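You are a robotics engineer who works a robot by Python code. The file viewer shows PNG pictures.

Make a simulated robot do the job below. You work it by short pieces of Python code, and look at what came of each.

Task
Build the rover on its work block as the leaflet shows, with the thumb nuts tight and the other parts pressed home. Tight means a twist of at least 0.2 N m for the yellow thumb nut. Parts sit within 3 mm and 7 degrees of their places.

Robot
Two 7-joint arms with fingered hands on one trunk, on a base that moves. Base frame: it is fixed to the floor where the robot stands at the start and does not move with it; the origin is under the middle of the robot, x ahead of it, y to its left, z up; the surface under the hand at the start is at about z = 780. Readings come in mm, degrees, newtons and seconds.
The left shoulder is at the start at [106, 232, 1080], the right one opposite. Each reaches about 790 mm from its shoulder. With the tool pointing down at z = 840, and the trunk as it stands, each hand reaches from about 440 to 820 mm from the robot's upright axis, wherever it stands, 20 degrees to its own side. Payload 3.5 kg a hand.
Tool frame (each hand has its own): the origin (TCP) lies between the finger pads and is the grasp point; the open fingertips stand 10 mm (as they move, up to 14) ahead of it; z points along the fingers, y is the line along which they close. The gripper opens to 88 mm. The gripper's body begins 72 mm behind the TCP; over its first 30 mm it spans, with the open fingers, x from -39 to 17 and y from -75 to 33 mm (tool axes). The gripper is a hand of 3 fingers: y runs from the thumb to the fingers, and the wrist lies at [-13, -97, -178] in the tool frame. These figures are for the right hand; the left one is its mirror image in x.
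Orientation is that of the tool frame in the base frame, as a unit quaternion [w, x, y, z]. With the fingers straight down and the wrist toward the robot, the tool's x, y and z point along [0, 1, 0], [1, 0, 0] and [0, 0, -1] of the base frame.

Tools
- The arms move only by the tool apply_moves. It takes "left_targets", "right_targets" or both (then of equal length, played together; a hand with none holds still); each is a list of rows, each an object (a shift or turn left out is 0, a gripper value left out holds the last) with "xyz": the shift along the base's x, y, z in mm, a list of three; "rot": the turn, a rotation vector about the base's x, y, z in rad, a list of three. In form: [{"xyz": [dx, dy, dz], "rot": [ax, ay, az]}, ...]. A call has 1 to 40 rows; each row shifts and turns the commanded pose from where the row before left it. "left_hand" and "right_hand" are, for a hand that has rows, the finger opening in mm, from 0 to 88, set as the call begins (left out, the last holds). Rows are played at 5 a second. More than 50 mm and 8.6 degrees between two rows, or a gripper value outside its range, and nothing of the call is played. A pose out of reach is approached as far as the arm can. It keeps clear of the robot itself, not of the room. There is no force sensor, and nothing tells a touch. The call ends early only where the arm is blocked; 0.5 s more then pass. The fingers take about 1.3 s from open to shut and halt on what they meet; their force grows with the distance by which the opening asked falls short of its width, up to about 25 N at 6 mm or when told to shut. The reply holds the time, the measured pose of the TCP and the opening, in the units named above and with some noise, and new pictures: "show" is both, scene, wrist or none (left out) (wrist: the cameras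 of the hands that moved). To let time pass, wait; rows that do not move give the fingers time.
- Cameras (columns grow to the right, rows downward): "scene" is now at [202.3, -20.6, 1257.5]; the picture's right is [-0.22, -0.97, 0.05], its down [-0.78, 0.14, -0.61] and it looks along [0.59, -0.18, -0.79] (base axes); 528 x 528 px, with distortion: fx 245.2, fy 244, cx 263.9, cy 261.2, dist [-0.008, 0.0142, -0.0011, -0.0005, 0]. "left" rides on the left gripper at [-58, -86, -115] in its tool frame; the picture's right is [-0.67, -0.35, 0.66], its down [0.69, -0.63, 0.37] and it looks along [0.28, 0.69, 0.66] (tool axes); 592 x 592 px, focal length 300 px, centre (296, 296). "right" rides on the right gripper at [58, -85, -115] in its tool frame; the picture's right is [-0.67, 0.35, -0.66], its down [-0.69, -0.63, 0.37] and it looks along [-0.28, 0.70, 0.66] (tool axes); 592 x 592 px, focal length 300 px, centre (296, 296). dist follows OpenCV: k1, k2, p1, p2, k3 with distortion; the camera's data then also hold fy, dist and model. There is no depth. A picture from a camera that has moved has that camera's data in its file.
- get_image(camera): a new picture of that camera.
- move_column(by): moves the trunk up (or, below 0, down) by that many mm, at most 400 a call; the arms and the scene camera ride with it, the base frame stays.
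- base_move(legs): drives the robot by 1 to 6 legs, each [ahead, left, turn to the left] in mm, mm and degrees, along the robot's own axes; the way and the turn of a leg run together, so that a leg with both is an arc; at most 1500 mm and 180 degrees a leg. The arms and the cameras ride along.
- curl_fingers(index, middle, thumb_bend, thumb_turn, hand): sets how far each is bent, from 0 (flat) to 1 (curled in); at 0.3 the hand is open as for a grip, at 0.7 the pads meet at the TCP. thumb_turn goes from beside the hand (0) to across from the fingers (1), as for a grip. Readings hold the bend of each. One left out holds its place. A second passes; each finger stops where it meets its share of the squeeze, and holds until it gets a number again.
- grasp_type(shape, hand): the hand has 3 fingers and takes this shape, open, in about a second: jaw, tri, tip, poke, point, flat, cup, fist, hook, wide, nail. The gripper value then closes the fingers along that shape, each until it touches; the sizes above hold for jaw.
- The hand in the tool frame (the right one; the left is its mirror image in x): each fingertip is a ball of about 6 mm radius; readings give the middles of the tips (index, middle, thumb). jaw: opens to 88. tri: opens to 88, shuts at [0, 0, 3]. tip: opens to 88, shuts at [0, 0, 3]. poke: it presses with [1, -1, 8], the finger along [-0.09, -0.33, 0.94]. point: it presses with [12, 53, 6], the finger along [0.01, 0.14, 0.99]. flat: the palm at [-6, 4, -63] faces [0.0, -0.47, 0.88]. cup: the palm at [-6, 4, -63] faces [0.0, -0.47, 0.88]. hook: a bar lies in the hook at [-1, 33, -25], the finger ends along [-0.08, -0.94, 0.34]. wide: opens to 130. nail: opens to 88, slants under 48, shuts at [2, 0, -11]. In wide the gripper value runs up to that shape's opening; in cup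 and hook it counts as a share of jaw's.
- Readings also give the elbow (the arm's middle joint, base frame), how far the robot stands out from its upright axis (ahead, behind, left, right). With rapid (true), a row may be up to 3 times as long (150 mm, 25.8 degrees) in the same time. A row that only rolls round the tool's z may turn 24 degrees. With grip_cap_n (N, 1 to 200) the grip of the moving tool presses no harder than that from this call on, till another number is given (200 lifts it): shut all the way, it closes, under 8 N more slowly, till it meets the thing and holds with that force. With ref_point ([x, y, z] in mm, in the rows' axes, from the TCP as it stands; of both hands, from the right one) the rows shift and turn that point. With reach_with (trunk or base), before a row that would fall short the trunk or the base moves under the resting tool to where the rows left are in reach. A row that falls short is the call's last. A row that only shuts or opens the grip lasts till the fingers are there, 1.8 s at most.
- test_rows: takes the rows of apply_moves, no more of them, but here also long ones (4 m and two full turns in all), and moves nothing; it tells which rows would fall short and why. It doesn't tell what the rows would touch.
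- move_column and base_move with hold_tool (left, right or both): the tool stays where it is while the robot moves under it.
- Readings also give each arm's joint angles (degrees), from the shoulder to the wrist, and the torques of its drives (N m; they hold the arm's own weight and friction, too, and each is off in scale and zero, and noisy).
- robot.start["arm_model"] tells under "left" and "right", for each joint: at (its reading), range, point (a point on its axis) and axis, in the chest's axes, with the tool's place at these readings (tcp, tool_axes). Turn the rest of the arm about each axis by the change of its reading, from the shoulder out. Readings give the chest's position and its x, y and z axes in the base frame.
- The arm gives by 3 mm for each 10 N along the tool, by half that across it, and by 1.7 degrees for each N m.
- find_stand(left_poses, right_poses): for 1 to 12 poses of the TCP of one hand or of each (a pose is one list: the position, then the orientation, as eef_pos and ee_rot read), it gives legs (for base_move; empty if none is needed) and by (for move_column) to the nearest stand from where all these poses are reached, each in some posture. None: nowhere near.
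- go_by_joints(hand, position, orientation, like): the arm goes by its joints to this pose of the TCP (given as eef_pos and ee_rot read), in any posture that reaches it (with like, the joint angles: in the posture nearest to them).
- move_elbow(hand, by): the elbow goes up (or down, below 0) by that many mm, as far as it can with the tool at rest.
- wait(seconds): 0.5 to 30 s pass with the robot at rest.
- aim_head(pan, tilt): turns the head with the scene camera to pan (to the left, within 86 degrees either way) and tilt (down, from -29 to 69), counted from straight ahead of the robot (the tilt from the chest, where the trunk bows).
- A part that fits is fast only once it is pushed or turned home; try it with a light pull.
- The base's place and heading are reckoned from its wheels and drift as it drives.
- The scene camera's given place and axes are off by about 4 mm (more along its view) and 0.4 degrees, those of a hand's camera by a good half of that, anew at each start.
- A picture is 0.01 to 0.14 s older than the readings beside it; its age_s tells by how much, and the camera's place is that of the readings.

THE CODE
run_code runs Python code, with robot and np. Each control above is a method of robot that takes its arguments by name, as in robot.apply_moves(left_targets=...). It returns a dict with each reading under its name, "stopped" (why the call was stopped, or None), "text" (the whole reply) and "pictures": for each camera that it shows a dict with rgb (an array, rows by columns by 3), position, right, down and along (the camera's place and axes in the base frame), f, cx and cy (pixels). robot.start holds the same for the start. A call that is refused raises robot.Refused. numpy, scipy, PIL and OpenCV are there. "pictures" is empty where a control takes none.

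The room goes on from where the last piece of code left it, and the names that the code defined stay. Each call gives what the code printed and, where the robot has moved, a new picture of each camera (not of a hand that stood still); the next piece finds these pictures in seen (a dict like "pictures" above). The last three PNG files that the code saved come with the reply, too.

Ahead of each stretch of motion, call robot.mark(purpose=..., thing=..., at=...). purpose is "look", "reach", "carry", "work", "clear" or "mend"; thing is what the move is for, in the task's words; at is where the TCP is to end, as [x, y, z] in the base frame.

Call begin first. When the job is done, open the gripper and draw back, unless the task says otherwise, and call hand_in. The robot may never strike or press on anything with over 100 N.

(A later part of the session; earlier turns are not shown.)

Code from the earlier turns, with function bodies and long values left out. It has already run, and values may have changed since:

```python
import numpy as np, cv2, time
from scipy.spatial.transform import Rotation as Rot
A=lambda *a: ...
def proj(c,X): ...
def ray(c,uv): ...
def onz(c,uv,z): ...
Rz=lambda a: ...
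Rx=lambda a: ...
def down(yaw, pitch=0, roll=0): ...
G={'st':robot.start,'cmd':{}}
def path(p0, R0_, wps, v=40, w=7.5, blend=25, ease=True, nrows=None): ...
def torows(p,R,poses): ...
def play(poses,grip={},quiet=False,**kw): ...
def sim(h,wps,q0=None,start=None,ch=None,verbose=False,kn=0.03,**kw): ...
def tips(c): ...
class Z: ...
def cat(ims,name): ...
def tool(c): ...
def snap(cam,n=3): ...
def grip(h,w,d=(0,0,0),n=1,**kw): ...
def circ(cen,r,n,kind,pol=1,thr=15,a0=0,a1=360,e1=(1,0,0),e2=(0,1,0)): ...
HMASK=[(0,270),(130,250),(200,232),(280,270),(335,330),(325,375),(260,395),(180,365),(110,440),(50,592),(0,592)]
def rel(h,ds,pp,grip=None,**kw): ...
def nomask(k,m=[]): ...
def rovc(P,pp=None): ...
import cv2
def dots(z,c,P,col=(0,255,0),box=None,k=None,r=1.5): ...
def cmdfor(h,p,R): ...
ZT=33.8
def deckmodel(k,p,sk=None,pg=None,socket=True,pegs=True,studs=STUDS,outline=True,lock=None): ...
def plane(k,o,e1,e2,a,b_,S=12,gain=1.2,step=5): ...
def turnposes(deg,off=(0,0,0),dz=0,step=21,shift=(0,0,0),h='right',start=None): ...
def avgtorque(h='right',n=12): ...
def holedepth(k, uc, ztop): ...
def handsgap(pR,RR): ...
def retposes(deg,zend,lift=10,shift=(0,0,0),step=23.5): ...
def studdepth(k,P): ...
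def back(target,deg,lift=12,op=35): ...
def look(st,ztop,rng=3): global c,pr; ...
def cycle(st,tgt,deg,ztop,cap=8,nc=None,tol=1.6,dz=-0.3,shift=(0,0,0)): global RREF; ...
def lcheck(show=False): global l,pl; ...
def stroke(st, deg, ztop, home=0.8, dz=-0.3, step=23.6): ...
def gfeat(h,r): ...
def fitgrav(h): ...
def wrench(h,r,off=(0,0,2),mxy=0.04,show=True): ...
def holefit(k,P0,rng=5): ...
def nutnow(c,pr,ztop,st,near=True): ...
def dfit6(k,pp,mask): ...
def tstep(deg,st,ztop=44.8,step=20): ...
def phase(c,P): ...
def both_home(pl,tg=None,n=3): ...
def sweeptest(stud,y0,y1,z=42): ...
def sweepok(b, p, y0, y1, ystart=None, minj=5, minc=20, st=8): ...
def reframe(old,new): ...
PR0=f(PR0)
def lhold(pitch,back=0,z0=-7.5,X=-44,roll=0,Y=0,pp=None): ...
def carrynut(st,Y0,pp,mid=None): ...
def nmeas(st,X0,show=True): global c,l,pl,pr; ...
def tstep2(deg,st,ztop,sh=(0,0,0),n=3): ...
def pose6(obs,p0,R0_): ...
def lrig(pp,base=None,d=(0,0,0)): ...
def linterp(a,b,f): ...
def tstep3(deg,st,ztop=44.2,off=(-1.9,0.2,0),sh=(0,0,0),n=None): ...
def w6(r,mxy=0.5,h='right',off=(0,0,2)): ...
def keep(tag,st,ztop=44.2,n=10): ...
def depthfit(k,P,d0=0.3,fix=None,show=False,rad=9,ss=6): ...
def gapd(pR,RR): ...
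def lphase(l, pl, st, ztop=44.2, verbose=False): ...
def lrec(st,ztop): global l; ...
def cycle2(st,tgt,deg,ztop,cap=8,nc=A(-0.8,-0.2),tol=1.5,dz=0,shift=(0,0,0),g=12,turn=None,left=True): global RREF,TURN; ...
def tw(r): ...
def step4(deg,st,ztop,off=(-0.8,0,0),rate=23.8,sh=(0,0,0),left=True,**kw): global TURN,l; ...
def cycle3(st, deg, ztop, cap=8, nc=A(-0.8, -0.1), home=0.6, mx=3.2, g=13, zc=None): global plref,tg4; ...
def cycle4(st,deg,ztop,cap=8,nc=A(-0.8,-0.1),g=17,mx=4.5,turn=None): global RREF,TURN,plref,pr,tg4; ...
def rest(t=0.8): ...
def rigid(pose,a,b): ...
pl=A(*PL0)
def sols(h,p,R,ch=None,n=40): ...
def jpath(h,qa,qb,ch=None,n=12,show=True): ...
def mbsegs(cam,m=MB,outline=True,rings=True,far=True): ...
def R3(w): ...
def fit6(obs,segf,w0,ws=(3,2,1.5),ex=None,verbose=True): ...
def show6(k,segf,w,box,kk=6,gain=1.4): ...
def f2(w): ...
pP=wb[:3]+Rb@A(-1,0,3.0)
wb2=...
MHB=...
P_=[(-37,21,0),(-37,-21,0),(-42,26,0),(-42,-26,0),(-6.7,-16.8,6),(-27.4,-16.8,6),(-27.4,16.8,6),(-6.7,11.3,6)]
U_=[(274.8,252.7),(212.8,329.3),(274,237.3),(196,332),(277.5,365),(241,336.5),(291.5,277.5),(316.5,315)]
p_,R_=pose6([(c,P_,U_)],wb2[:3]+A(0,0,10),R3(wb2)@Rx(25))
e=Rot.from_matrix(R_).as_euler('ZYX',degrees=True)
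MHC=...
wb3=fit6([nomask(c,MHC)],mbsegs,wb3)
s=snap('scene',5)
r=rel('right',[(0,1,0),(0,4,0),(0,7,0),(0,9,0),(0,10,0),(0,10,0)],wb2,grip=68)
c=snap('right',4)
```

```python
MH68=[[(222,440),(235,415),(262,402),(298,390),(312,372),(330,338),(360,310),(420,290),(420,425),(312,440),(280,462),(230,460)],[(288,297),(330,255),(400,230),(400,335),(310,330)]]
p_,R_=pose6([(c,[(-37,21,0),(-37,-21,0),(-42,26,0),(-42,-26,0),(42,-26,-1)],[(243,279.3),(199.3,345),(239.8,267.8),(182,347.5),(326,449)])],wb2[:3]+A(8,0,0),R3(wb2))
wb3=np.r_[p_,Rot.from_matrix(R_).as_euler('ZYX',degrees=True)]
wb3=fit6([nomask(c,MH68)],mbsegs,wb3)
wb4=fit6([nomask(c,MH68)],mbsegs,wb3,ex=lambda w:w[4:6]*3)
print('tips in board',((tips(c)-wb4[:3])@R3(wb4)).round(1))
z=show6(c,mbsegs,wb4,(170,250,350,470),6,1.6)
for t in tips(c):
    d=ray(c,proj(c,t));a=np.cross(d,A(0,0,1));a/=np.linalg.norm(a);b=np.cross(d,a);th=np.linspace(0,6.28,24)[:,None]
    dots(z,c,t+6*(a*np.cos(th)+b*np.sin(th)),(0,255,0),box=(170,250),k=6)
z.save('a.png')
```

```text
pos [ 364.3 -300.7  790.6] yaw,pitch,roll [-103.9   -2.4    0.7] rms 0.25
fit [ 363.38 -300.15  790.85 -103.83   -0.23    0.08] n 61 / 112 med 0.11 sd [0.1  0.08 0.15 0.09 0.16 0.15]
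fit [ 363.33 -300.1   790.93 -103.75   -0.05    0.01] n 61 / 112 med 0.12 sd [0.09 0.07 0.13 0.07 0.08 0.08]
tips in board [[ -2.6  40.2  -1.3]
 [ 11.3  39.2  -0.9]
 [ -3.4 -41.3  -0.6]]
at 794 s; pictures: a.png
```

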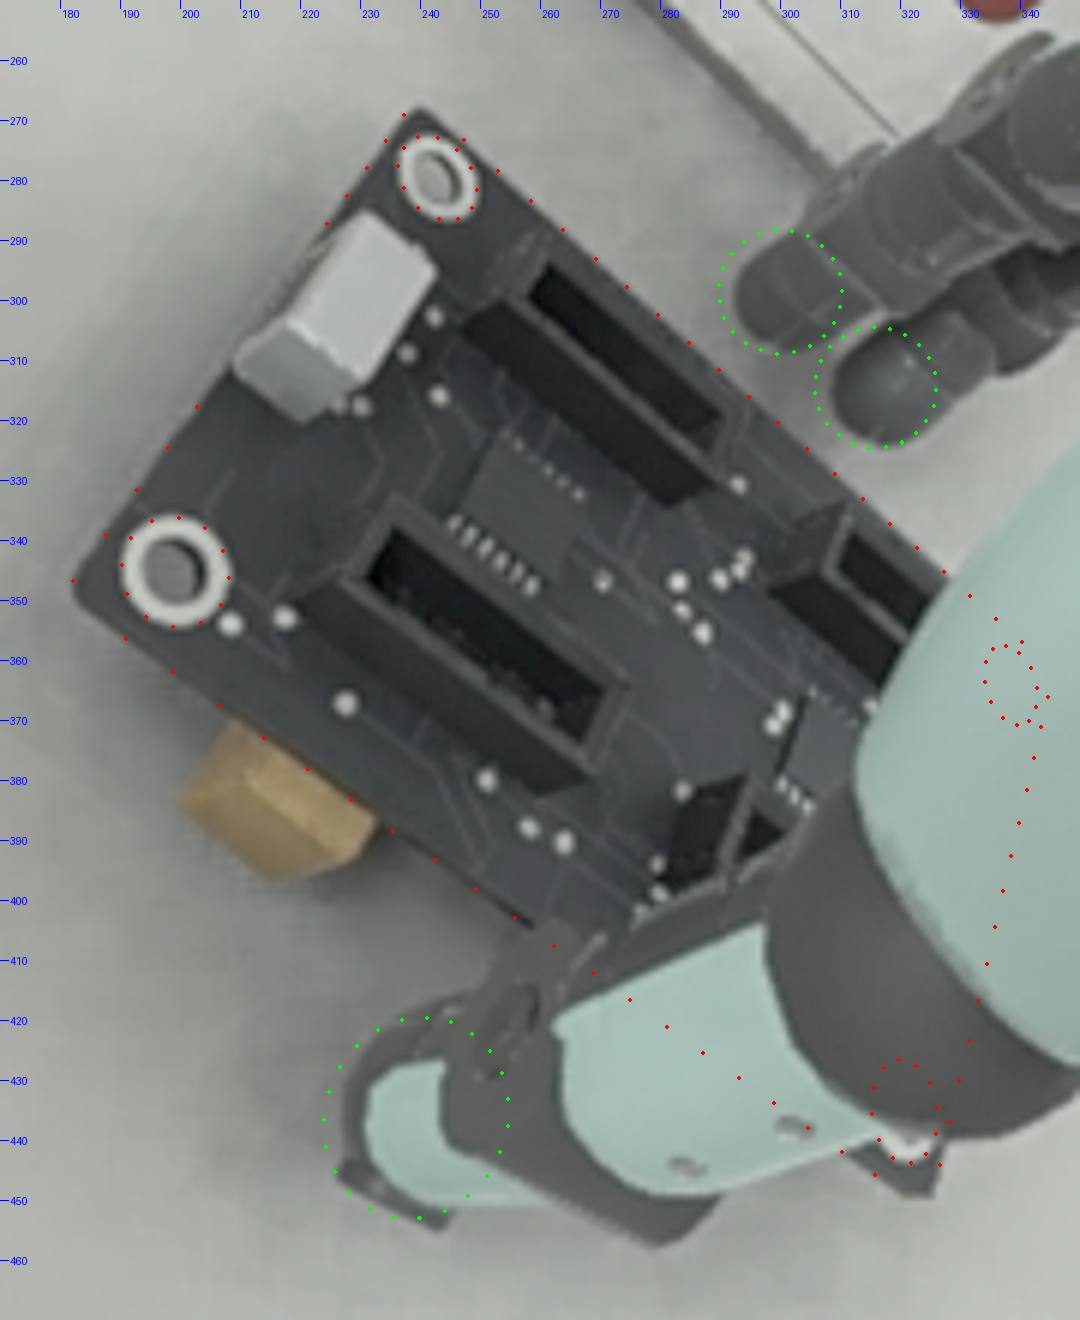

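```python
Rb=Rz(wb4[3]);pP=wb4[:3]+Rb@A(17.5,0.3,9.3);RP=down(wb4[3]+90)
robot.mark(purpose='reach',thing='main board',at=list(map(float,pP.round(0))))
p,R=cmdfor('right',pP,RP);pc,Rc=G['cmd']['right']
ps=[linterp((pc,Rc),(p,R),f) for f in (0.1,0.45,0.85,1)];ps=[(q+A(0,0,dz),R_) for (q,R_),dz in zip(ps,(4,7,5,3.5))]
r=play({'right':ps},quiet=True)
r=play({'right':[(p+A(0,0,3.5),R),(p+A(0,0,3),R),(p+A(0,0,1),R),(p,R)]},{'right':45})
c=snap('right',4)
MH45=[[(232,410),(255,385),(298,378),(312,365),(330,338),(360,310),(420,290),(420,425),(312,440),(280,445),(240,435)],[(280,305),(325,260),(400,230),(400,335),(305,345)]]
wb5=fit6([nomask(c,MH45)],mbsegs,wb4,ex=lambda w:w[4:6]*3)
print('tips in board',((tips(c)-wb5[:3])@R3(wb5)).round(1))
z=show6(c,mbsegs,wb5,(150,230,350,470),5,1.6);z.save('a.png')
```

```text
t=797.2 right p=[ 358.5 -316.2  801.4] ypr=[-14.2  -0.3  -0. ] err=[-1.5  2.3 -0.3] rerr=[ 0.2  0.2 -0.2] w=45.0 q=[31, 71, -41, 46, 127, -42, -32] stop=None
fit [ 363.49 -299.28  791.79 -103.84   -0.09   -0.02] n 62 / 112 med 0.11 sd [0.1  0.05 0.15 0.08 0.08 0.09]
tips in board [[ 12.9  27.6   5.9]
 [ 27.2  26.9   6.8]
 [ 17.4 -30.3   6.7]]
at 797 s; pictures: scene, right, a.png
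```

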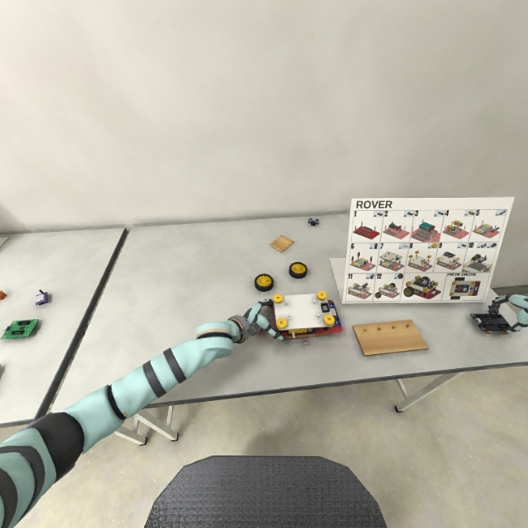

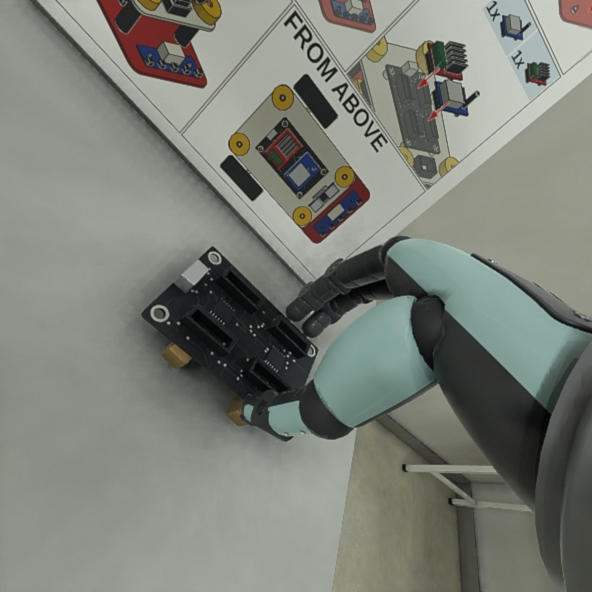

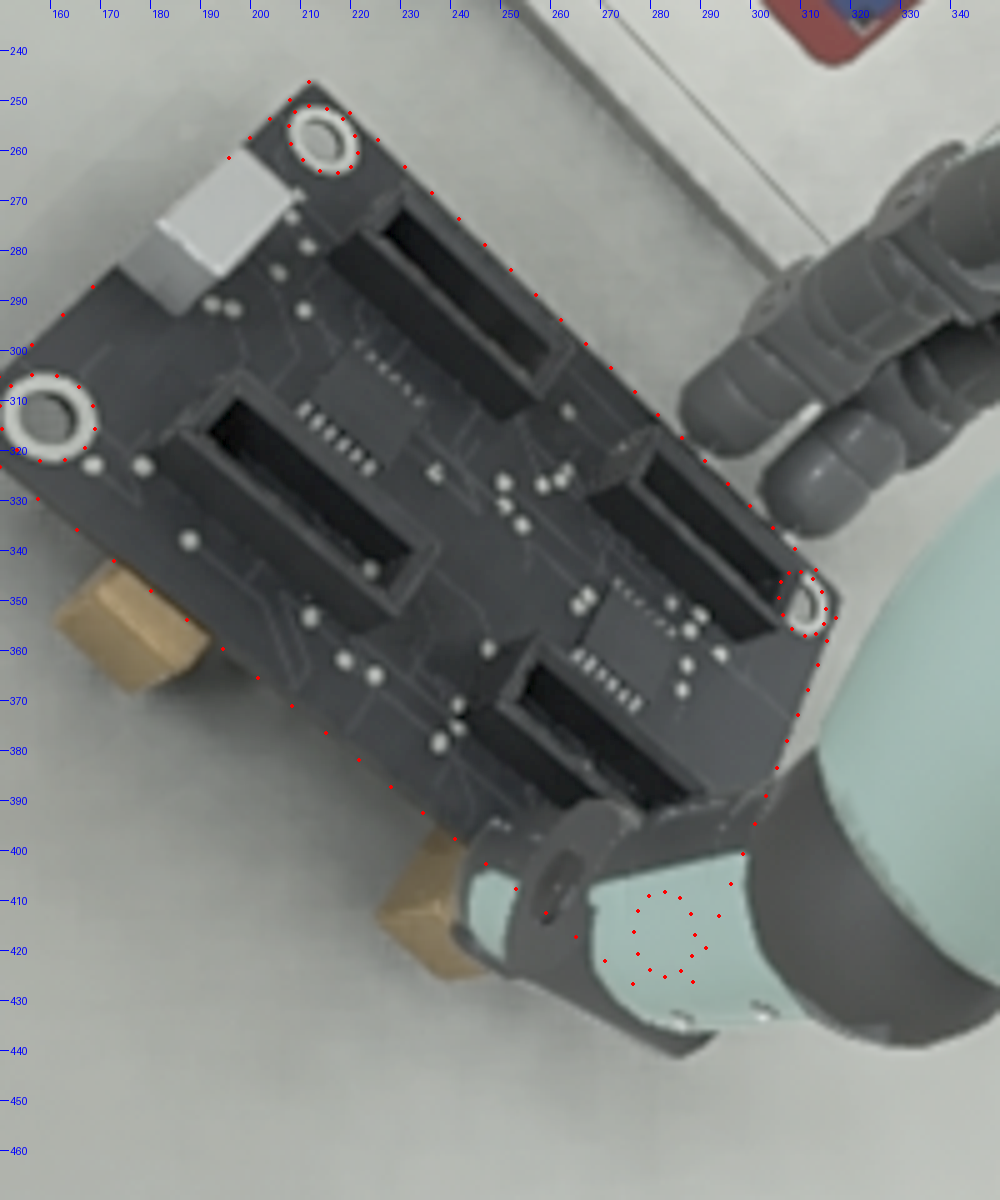

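```python
r=rel('right',[(0,1,-1.1)]*6,wb5,grip=30,grip_cap_n=9)
print(r['right_fingertips'])
c=snap('right',4)
MH36=[[(238,408),(255,382),(298,376),(312,365),(330,338),(360,310),(420,290),(420,425),(312,440),(280,440),(245,425)],[(278,312),(325,260),(400,230),(400,335),(320,345),(298,348),(278,328)]]
wb6=fit6([nomask(c,MH36)],mbsegs,wb5)
print('tips in board',((tips(c)-wb6[:3])@R3(wb6)).round(1))
z=show6(c,mbsegs,wb6,(130,230,350,470),5,1.6);z.save('a.png')
```

```text
t=798.4 right p=[ 360.  -317.6  801.2] ypr=[-14.2  -0.2  -0.1] err=[-0.9  1.2  0.7] rerr=[ 0.2  0.1 -0.1] w=36.4 q=[31, 71, -41, 45, 127, -43, -32] stop=None
[[5.8, 23.4, 3.9], [-9.5, 24.6, 3.0], [0.4, -25.2, 3.1]]
fit [ 364.   -300.32  791.02 -103.9    -0.31   -0.46] n 61 / 112 med 0.15 sd [0.17 0.06 0.29 0.09 0.15 0.28]
tips in board [[ 12.1  23.7   6.3]
 [ 27.4  24.8   7.2]
 [ 17.3 -25.    6.9]]
at 798 s; pictures: scene, right, a.png
```

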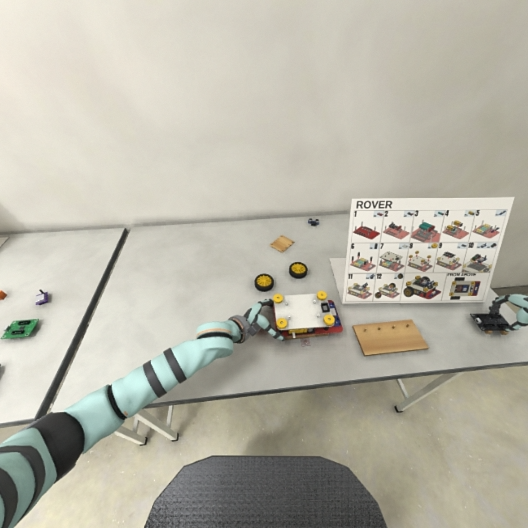

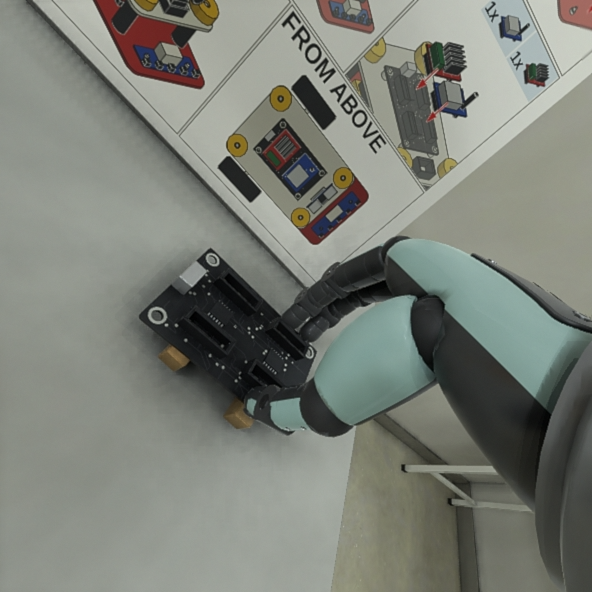

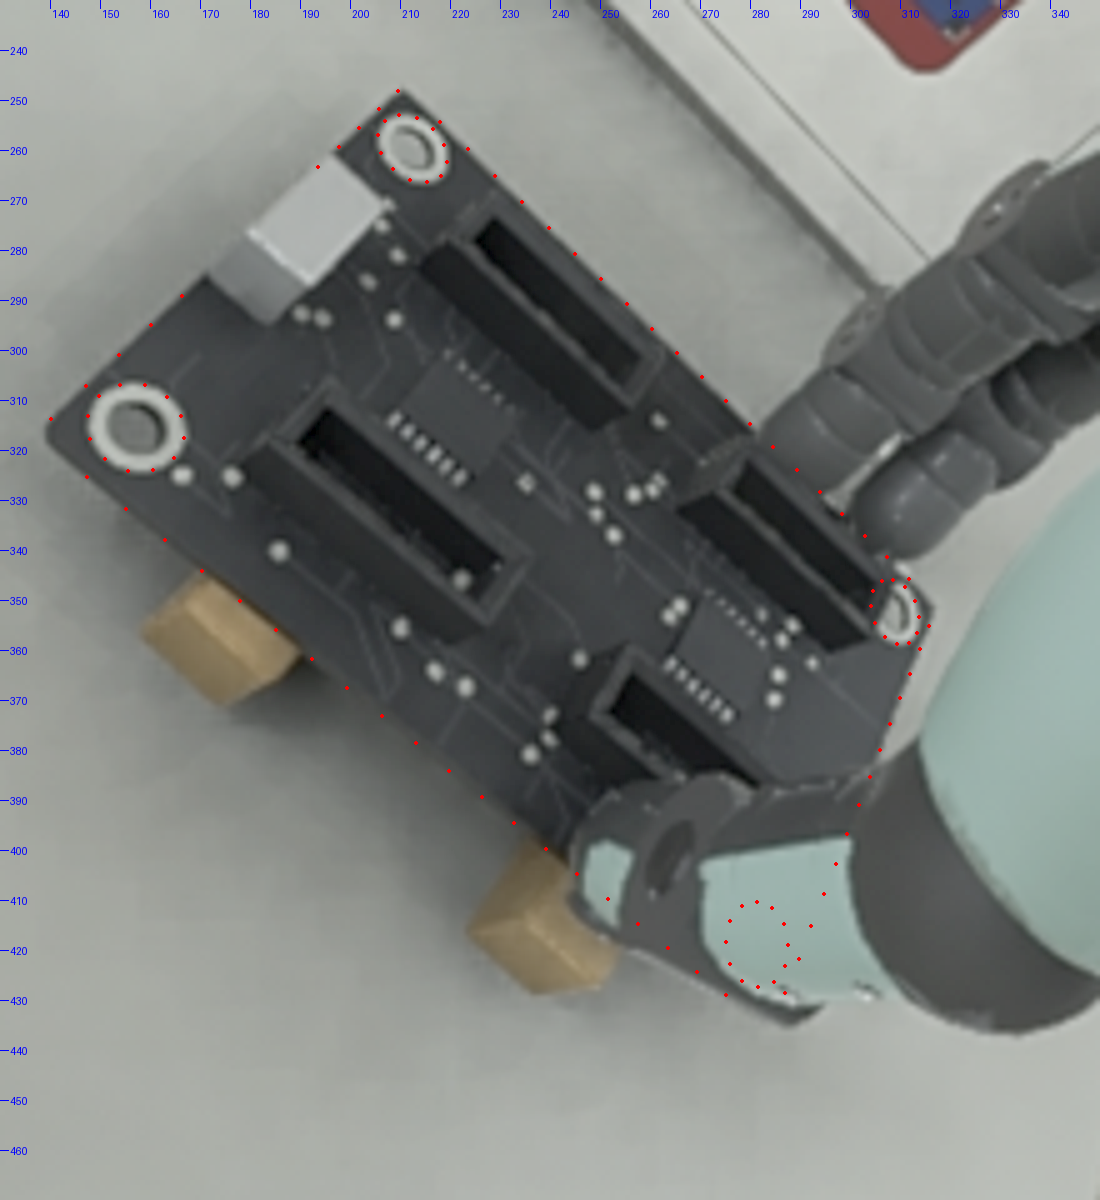

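```python
robot.mark(purpose='carry',thing='main board',at=list(map(float,rovc((17.5,0,50),PR0).round(0))))
r=rel('right',[(0,0,0),(0,0,3),(0,0,9),(0,0,16),(0,0,20)],wb5)
print(r['right_fingertips'])
c=snap('right',4)
def relpose(c,w):
    p,R=tool(c);return R.T@(w[:3]-p),R.T@R3(w)
def abspose(c,rp):
    p,R=tool(c);return np.r_[p+R@rp[0],Rot.from_matrix(R@rp[1]).as_euler('ZYX',degrees=True)]
wb7=fit6([nomask(c,MH36)],mbsegs,wb6+A(0,0,19,0,0,0),ws=(5,3,2,1.5))
print('tips in board',((tips(c)-wb7[:3])@R3(wb7)).round(1));RPB=relpose(c,wb7);print(RPB[0].round(1))
z=show6(c,mbsegs,wb7,(130,230,350,470),5,1.6);z.save('a.png')
```

```text
t=799.7 right p=[ 359.2 -317.1  820.6] ypr=[-14.1  -0.3  -0.1] err=[-1.8  1.6  0.1] rerr=[ 0.2  0.2 -0.1] w=35.6 q=[31, 74, -41, 50, 126, -43, -28] stop=None
[[5.9, 22.5, 4.6], [-9.5, 24.6, 3.0], [0.4, -25.2, 3.1]]
fit [ 363.26 -299.9   809.84 -103.78   -1.54   -0.79] n 60 / 112 med 0.17 sd [0.17 0.06 0.29 0.1  0.16 0.29]
tips in board [[ 12.1  22.6   6. ]
 [ 27.6  24.6   7.3]
 [ 17.4 -25.2   7. ]]
[17.7 -0.2 10.7]
at 800 s; pictures: scene, right, a.png
```

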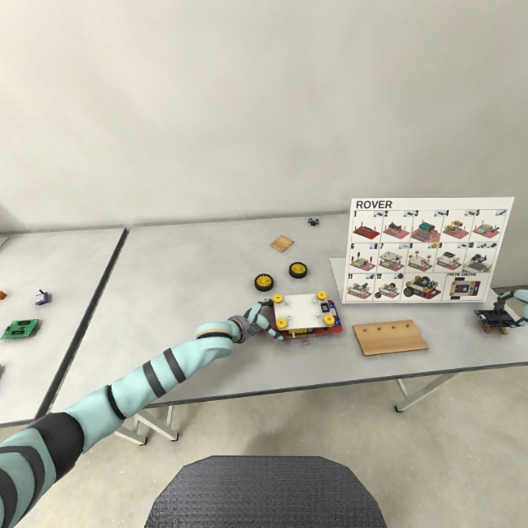

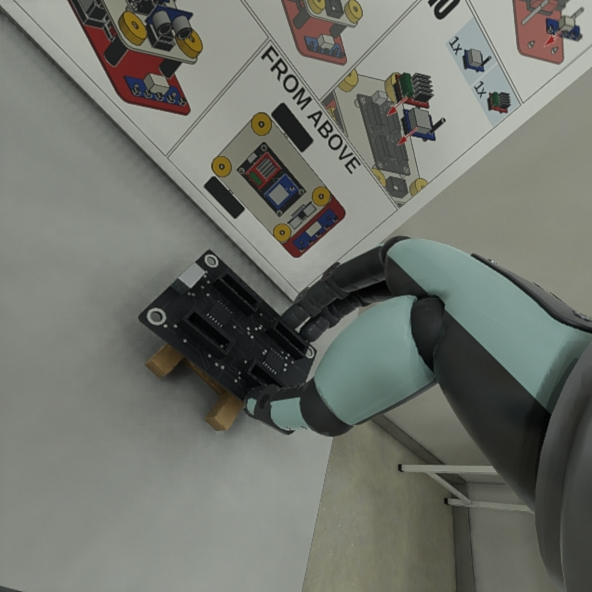

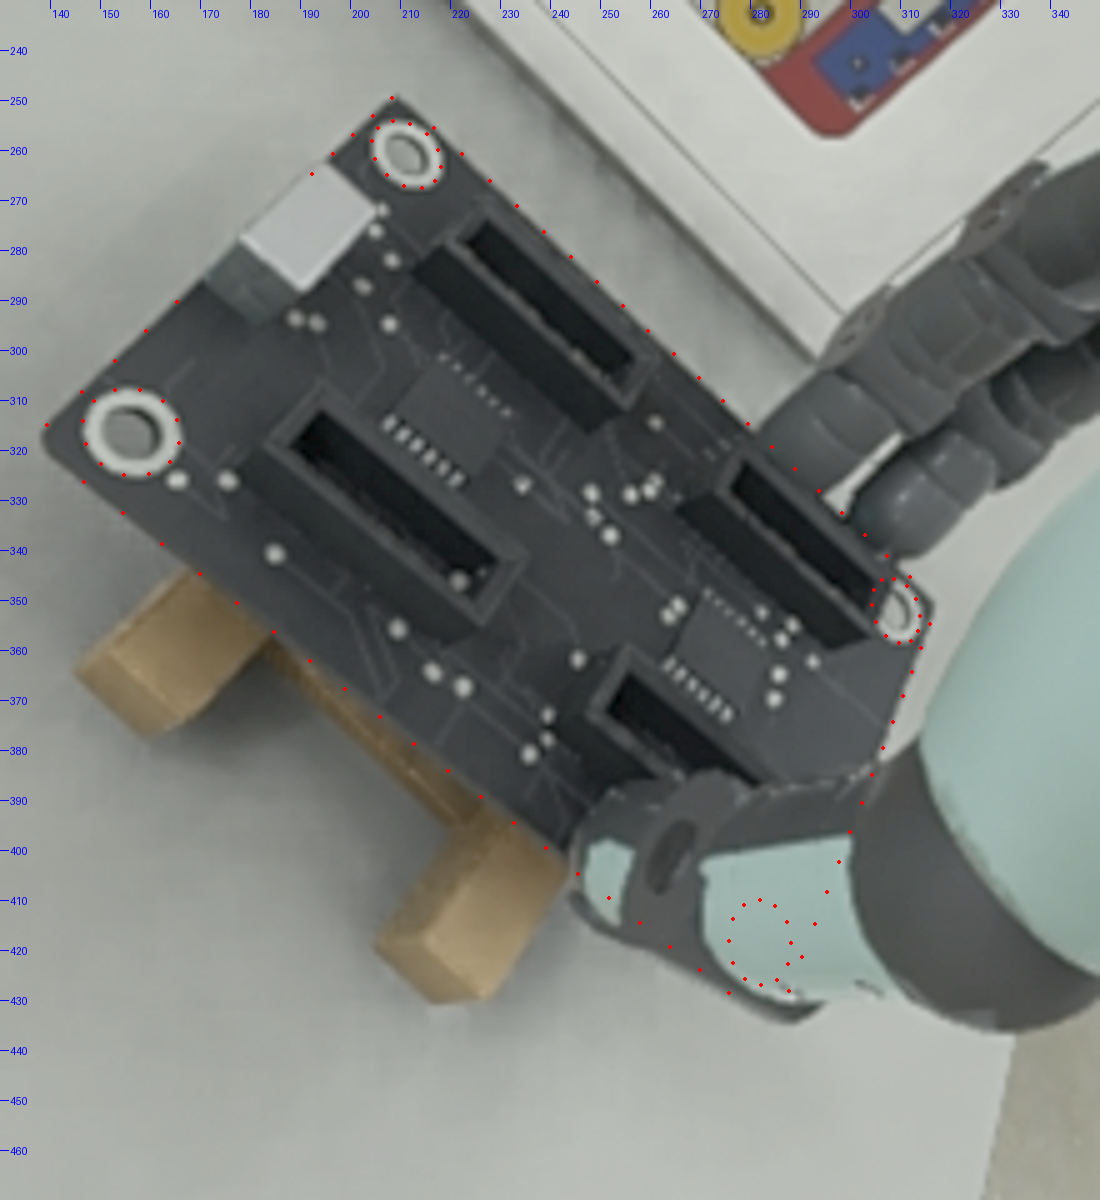

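```python
def toolpose(rp,pw,Rw):
    R=Rw@rp[1].T;return A(pw)-R@rp[0],R
ZMB=ZT+4.5+1.6
pT,RT=toolpose(RPB,rovc((0,0,ZMB+20),PR0),Rz(PR0[3]))
pc,Rc=G['cmd']['right']
wps=[(pc+A(5,30,45),Rc),(A(430,-20,895),Rc),(pT+A(-10,-25,12),RT),(pT,RT)]
sim('right',wps,v=40)
ps=path(pc,Rc,wps,v=40,w=7.5,blend=30)
t=robot.test_rows(right_targets=torows(pc,Rc,ps));print(t['text'])
```

```text
sim right rows 16 ok True clear leaf/wall/table [ 67. 468.  99.] jointmargin 25 q [ 51.  46. -56. 114.  57. -94.  96.] elbow [ 209.  -40. 1046.]
every row is in reach
right fingertips at the last pose, as now bent (base frame): [[517.0, 182.0, 878.0], [516.0, 168.0, 879.0], [468.0, 186.0, 879.0]]
at 800 s; pictures: scene
```

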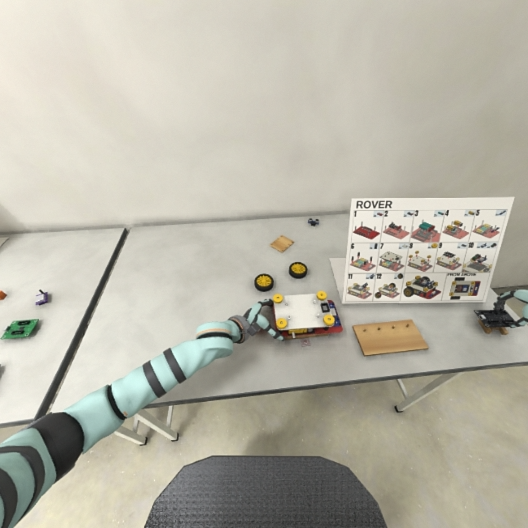

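```python
r=play({'right':ps})
c=snap('right',4);l=snap('left',4)
wb=fit6([nomask(c,MH36)],mbsegs,abspose(c,RPB),ws=(5,3,2,1.5));print(relpose(c,wb)[0].round(1),r['right_fingertips'])
z=show6(c,mbsegs,wb,(60,150,400,490),3,1.3);z.save('a.png')
z=show6(l,mbsegs,wb,(250,120,592,460),3,1.3);z.save('b.png')
```

```text
t=803.9 right p=[491.1 183.4 880.6] ypr=[-9.8  0.4  1.6] err=[-1.8  2.7 -1.4] rerr=[0.2 0.  0.1] w=34.4 q=[56, 49, -62, 115, 58, -91, 100] stop=None
fit [495.19 200.88 867.53 -99.99  -5.22  -0.4 ] n 68 / 112 med 0.14 sd [0.17 0.05 0.3  0.12 0.19 0.29]
[17.5  1.  13.6] [[4.6, 20.8, 3.3], [-9.5, 24.6, 3.0], [0.0, -25.2, 3.6]]
at 804 s; pictures: scene, right, a.png, b.png
```

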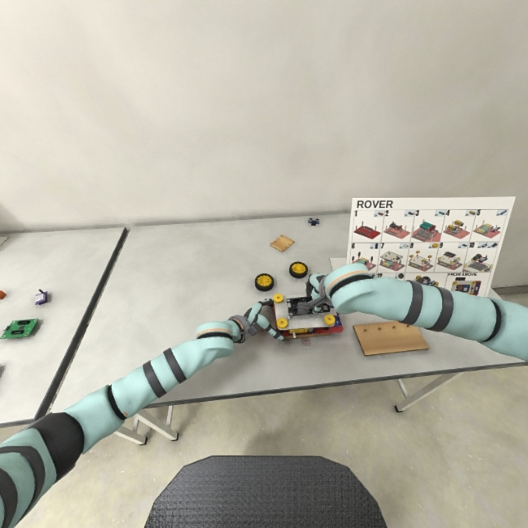

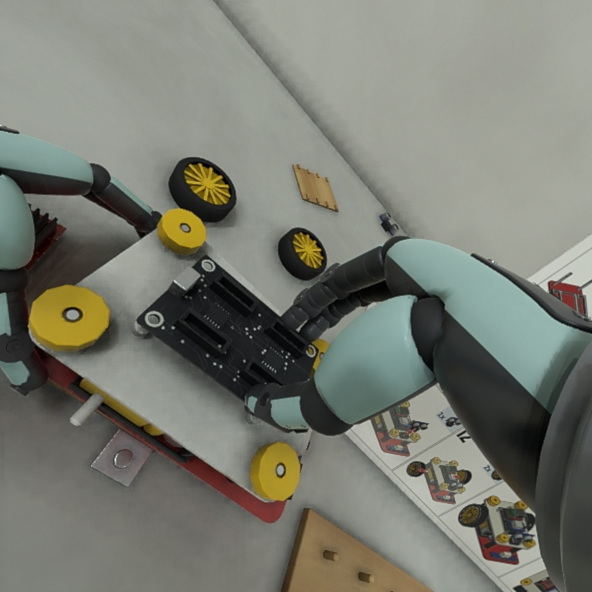

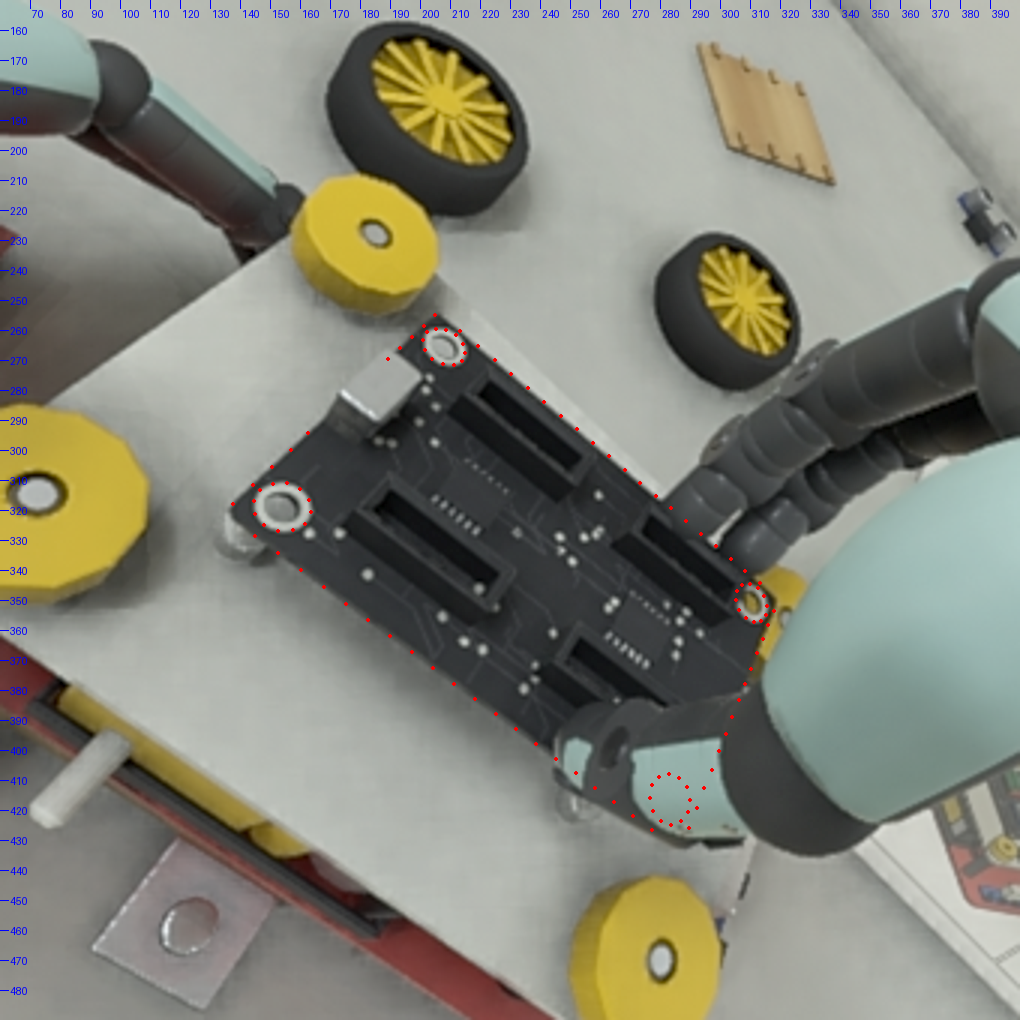

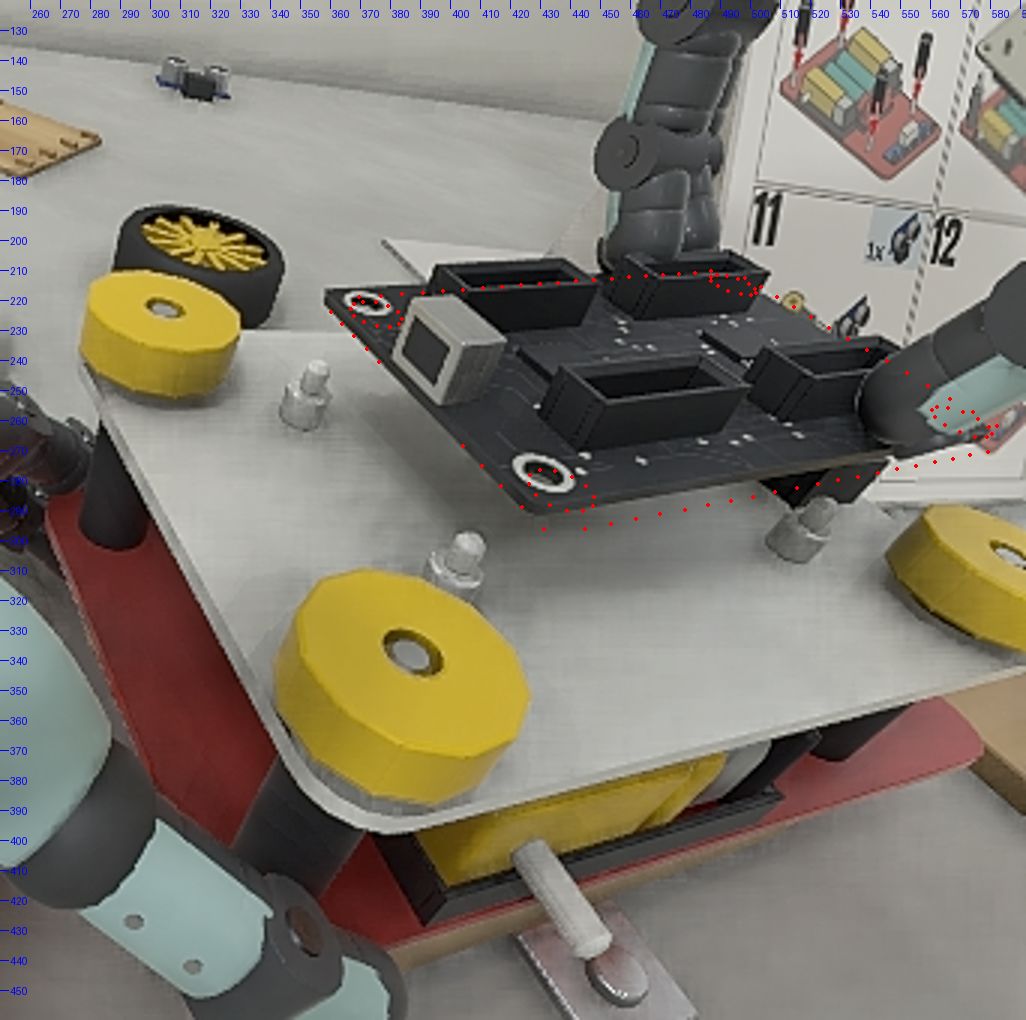

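```python
LB=l;RBp=c
def nutsegs():
    return [circ(A(sx*58,sy*36+0.5,44.2),3.26,12,'yel',-1,20,0,360) for sx in(-1,1) for sy in(-1,1)]
def rovsegs(cam,socket=False):
    k={'position':cam,'_dcam':cam};return deckmodel(k,A(0,0,0,0),socket=socket)+nutsegs()
def hull(k,w,lo,hi,grow=3):
    P=A([(x,y,z) for x in(lo[0],hi[0]) for y in (lo[1],hi[1]) for z in (lo[2],hi[2])]);u=proj(k,P@R3(w).T+w[:3]);h=cv2.convexHull(np.float32(u))[:,0];m=h.mean(0);d=h-m
    return (h+d/np.linalg.norm(d,axis=1)[:,None]*grow).tolist()
def nutmasks(k,w): return [hull(k,w,(sx*58-11,sy*36-11,34),(sx*58+11,sy*36+11,44.2),0) for sx in(-1,1) for sy in(-1,1)]
wr=fit6([nomask(c,MH36+[hull(c,wb,(-42,-26,-2),(42,26,6))])],rovsegs,np.r_[PR0+A(0,2,0,0),0,0],ws=(6,4,3,2,1.5))
wl=fit6([nomask(l,[HMASK,hull(l,wb+A(0,0,3,0,0,0),(-42,-26,-2),(42,26,6))])],rovsegs,np.r_[pl,0,0],ws=(4,3,2,1.5))
z1=show6(c,rovsegs,wr,(20,190,340,510),3,1.2);z2=show6(l,rovsegs,wl,(260,170,592,490),3,1.2);cat([z1.im,z2.im],'a.png')
ims=[]
for P in ((-37,21),(-37,-21),(37,-21)):
    u=proj(l,wl[:3]+R3(wl)@A(*P,40));box=(int(u[0])-16,int(u[1])-18,int(u[0])+16,int(u[1])+18);z=Z(l,box,14,1.0)
    for zz,rr in ((ZT,3.5),(ZT+4.5,3.5),(43,1.3)):
        dots(z,l,wl[:3]+circ(A(*P,zz),rr,16,'gray')[0]@R3(wl).T,(255,0,0),box=box[:2],k=14)
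    ims.append(z.im)
cat(ims,'b.png')
```

```text
fit [ 497.97  200.71  811.87 -100.3    -2.83    3.29] n 61 / 112 med 0.18 sd [0.12 0.1  0.14 0.06 0.15 0.18]
fit [ 499.35  204.19  809.3  -100.04    0.28   -0.13] n 53 / 112 med 0.14 sd [0.09 0.13 0.08 0.06 0.07 0.09]
at 804 s; pictures: a.png, b.png
```

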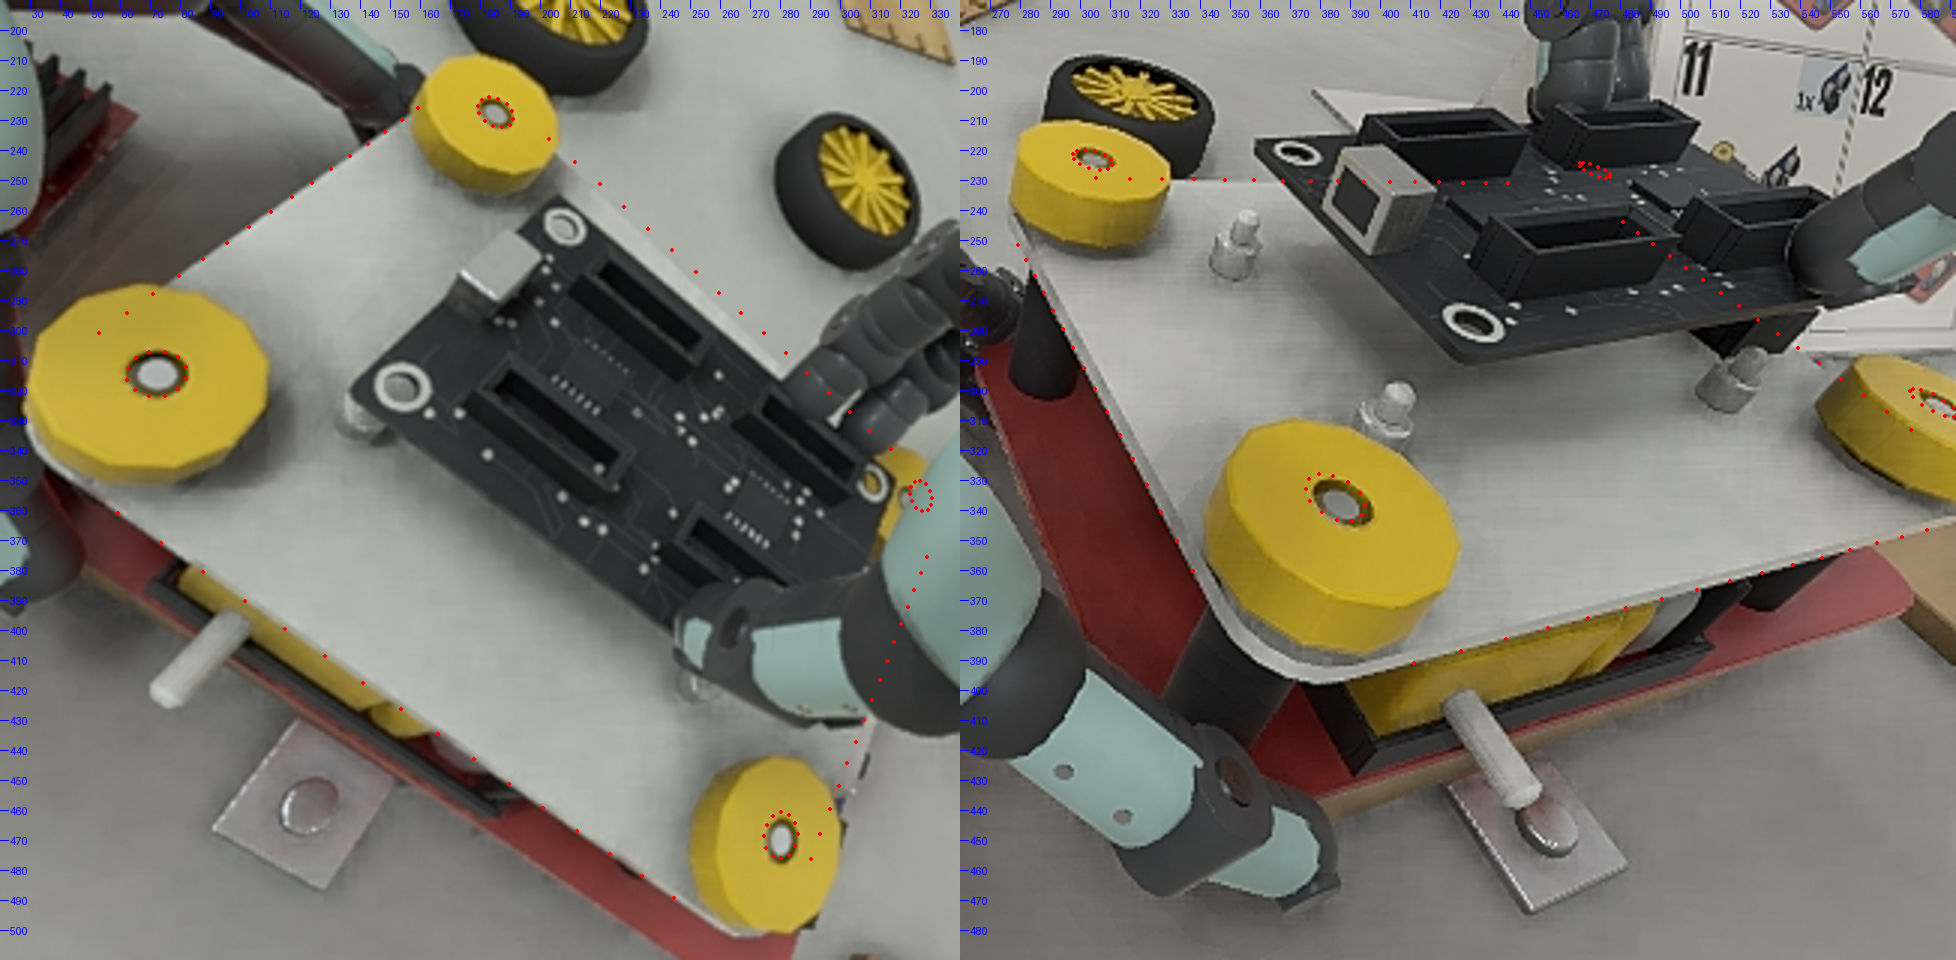

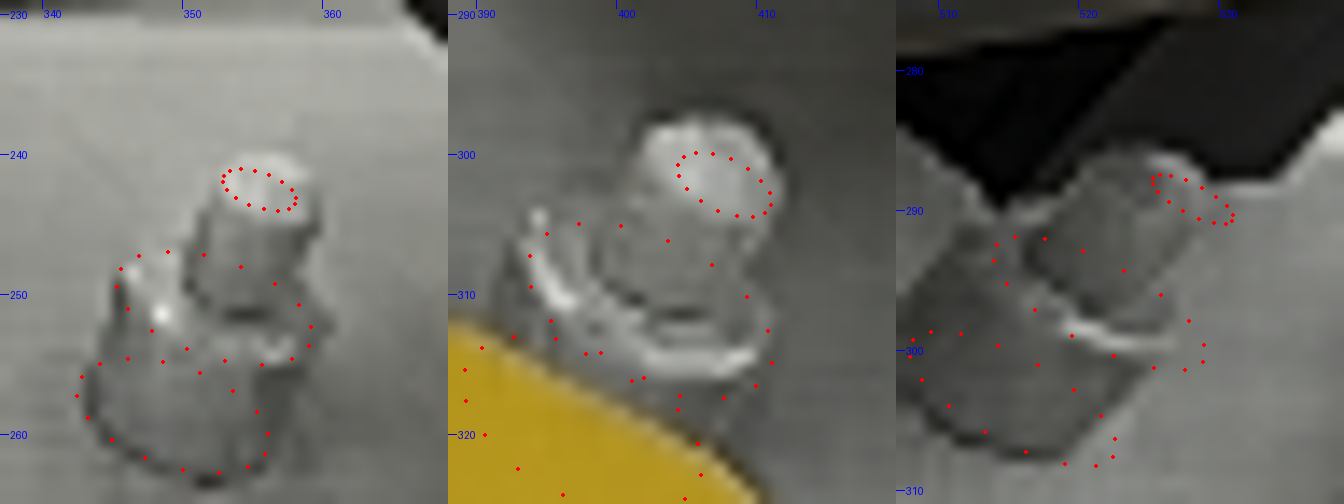

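```python
def rovsegs2(cam):
    k={'position':cam,'_dcam':cam};S=deckmodel(k,A(0,0,0,0),socket=False);return [S[1],S[3]]+nutsegs()
lev=lambda w:(w[4:6])*4
wr=fit6([nomask(c,MH36+[hull(c,wb,(-42,-26,-2),(42,26,6))])],rovsegs2,np.r_[498,200.7,811.8,-100,0,0],ws=(4,3,2,1.5),ex=lev)
wr_=fit6([nomask(c,MH36+[hull(c,wb,(-42,-26,-2),(42,26,6))])],rovsegs2,wr,ws=(2,1.5))
def inrov(k,w):
    # camera dict expressed in the rover frame
    k2=dict(k);R=R3(w);k2['position']=R.T@(k['position']-w[:3])
    for n in('right','down','along'):k2[n]=R.T@A(k[n])
    return k2
def torov(w,wr): 
    R=R3(wr);return np.r_[R.T@(w[:3]-wr[:3]),Rot.from_matrix(R.T@R3(w)).as_euler('ZYX',degrees=True)]
br=torov(wb,wr);print('right only',br.round(2))
def lmask(k,b):
    return [hull(k,b,(-42.5,-7,0),(-35,7,10),2)]+[hull(k,b,(x-12,y-4.3,0),(x+12,y+4.3,6),1.5) for x in(-17,19) for y in(-14,14)]+[hull(k,b,(8,-45,2),(30,-18,25),2),hull(k,b,(20,-26,-20),(70,40,0),0)]
kl=inrov(l,wl);kr=inrov(nomask(c,MH36),wr)
bl=fit6([nomask(kl,lmask(kl,br))],mbsegs,br,ws=(6,4,3,2,1.5))
bj=fit6([nomask(kl,lmask(kl,bl)),kr],mbsegs,(bl+br)/2,ws=(4,3,2,1.5))
z1=show6(kr,mbsegs,bj,(120,235,340,455),4,1.3);z2=show6(kl,mbsegs,bj,(345,180,565,400),4,1.3);cat([z1.im,z2.im],'a.png')
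```

```text
fit [496.17 202.18 810.63 -99.66  -0.     0.03] n 51 / 80 med 0.14 sd [0.07 0.05 0.14 0.05 0.07 0.07]
fit [ 497.76  200.81  811.89 -100.25   -2.59    2.97] n 59 / 80 med 0.12 sd [0.13 0.1  0.15 0.06 0.16 0.19]
right only [ 1.45 -0.72 56.89 -0.33 -5.21 -0.43]
fit [ 3.08 -2.08 58.74 -1.56 -5.53 -0.74] n 37 / 112 med 0.17 sd [0.51 0.65 0.52 0.4  0.46 0.26]
fit [ 1.55 -1.59 58.32  0.15 -4.34 -1.53] n 99 / 224 med 0.19 sd [0.04 0.06 0.08 0.08 0.11 0.09]
at 804 s; pictures: a.png
```

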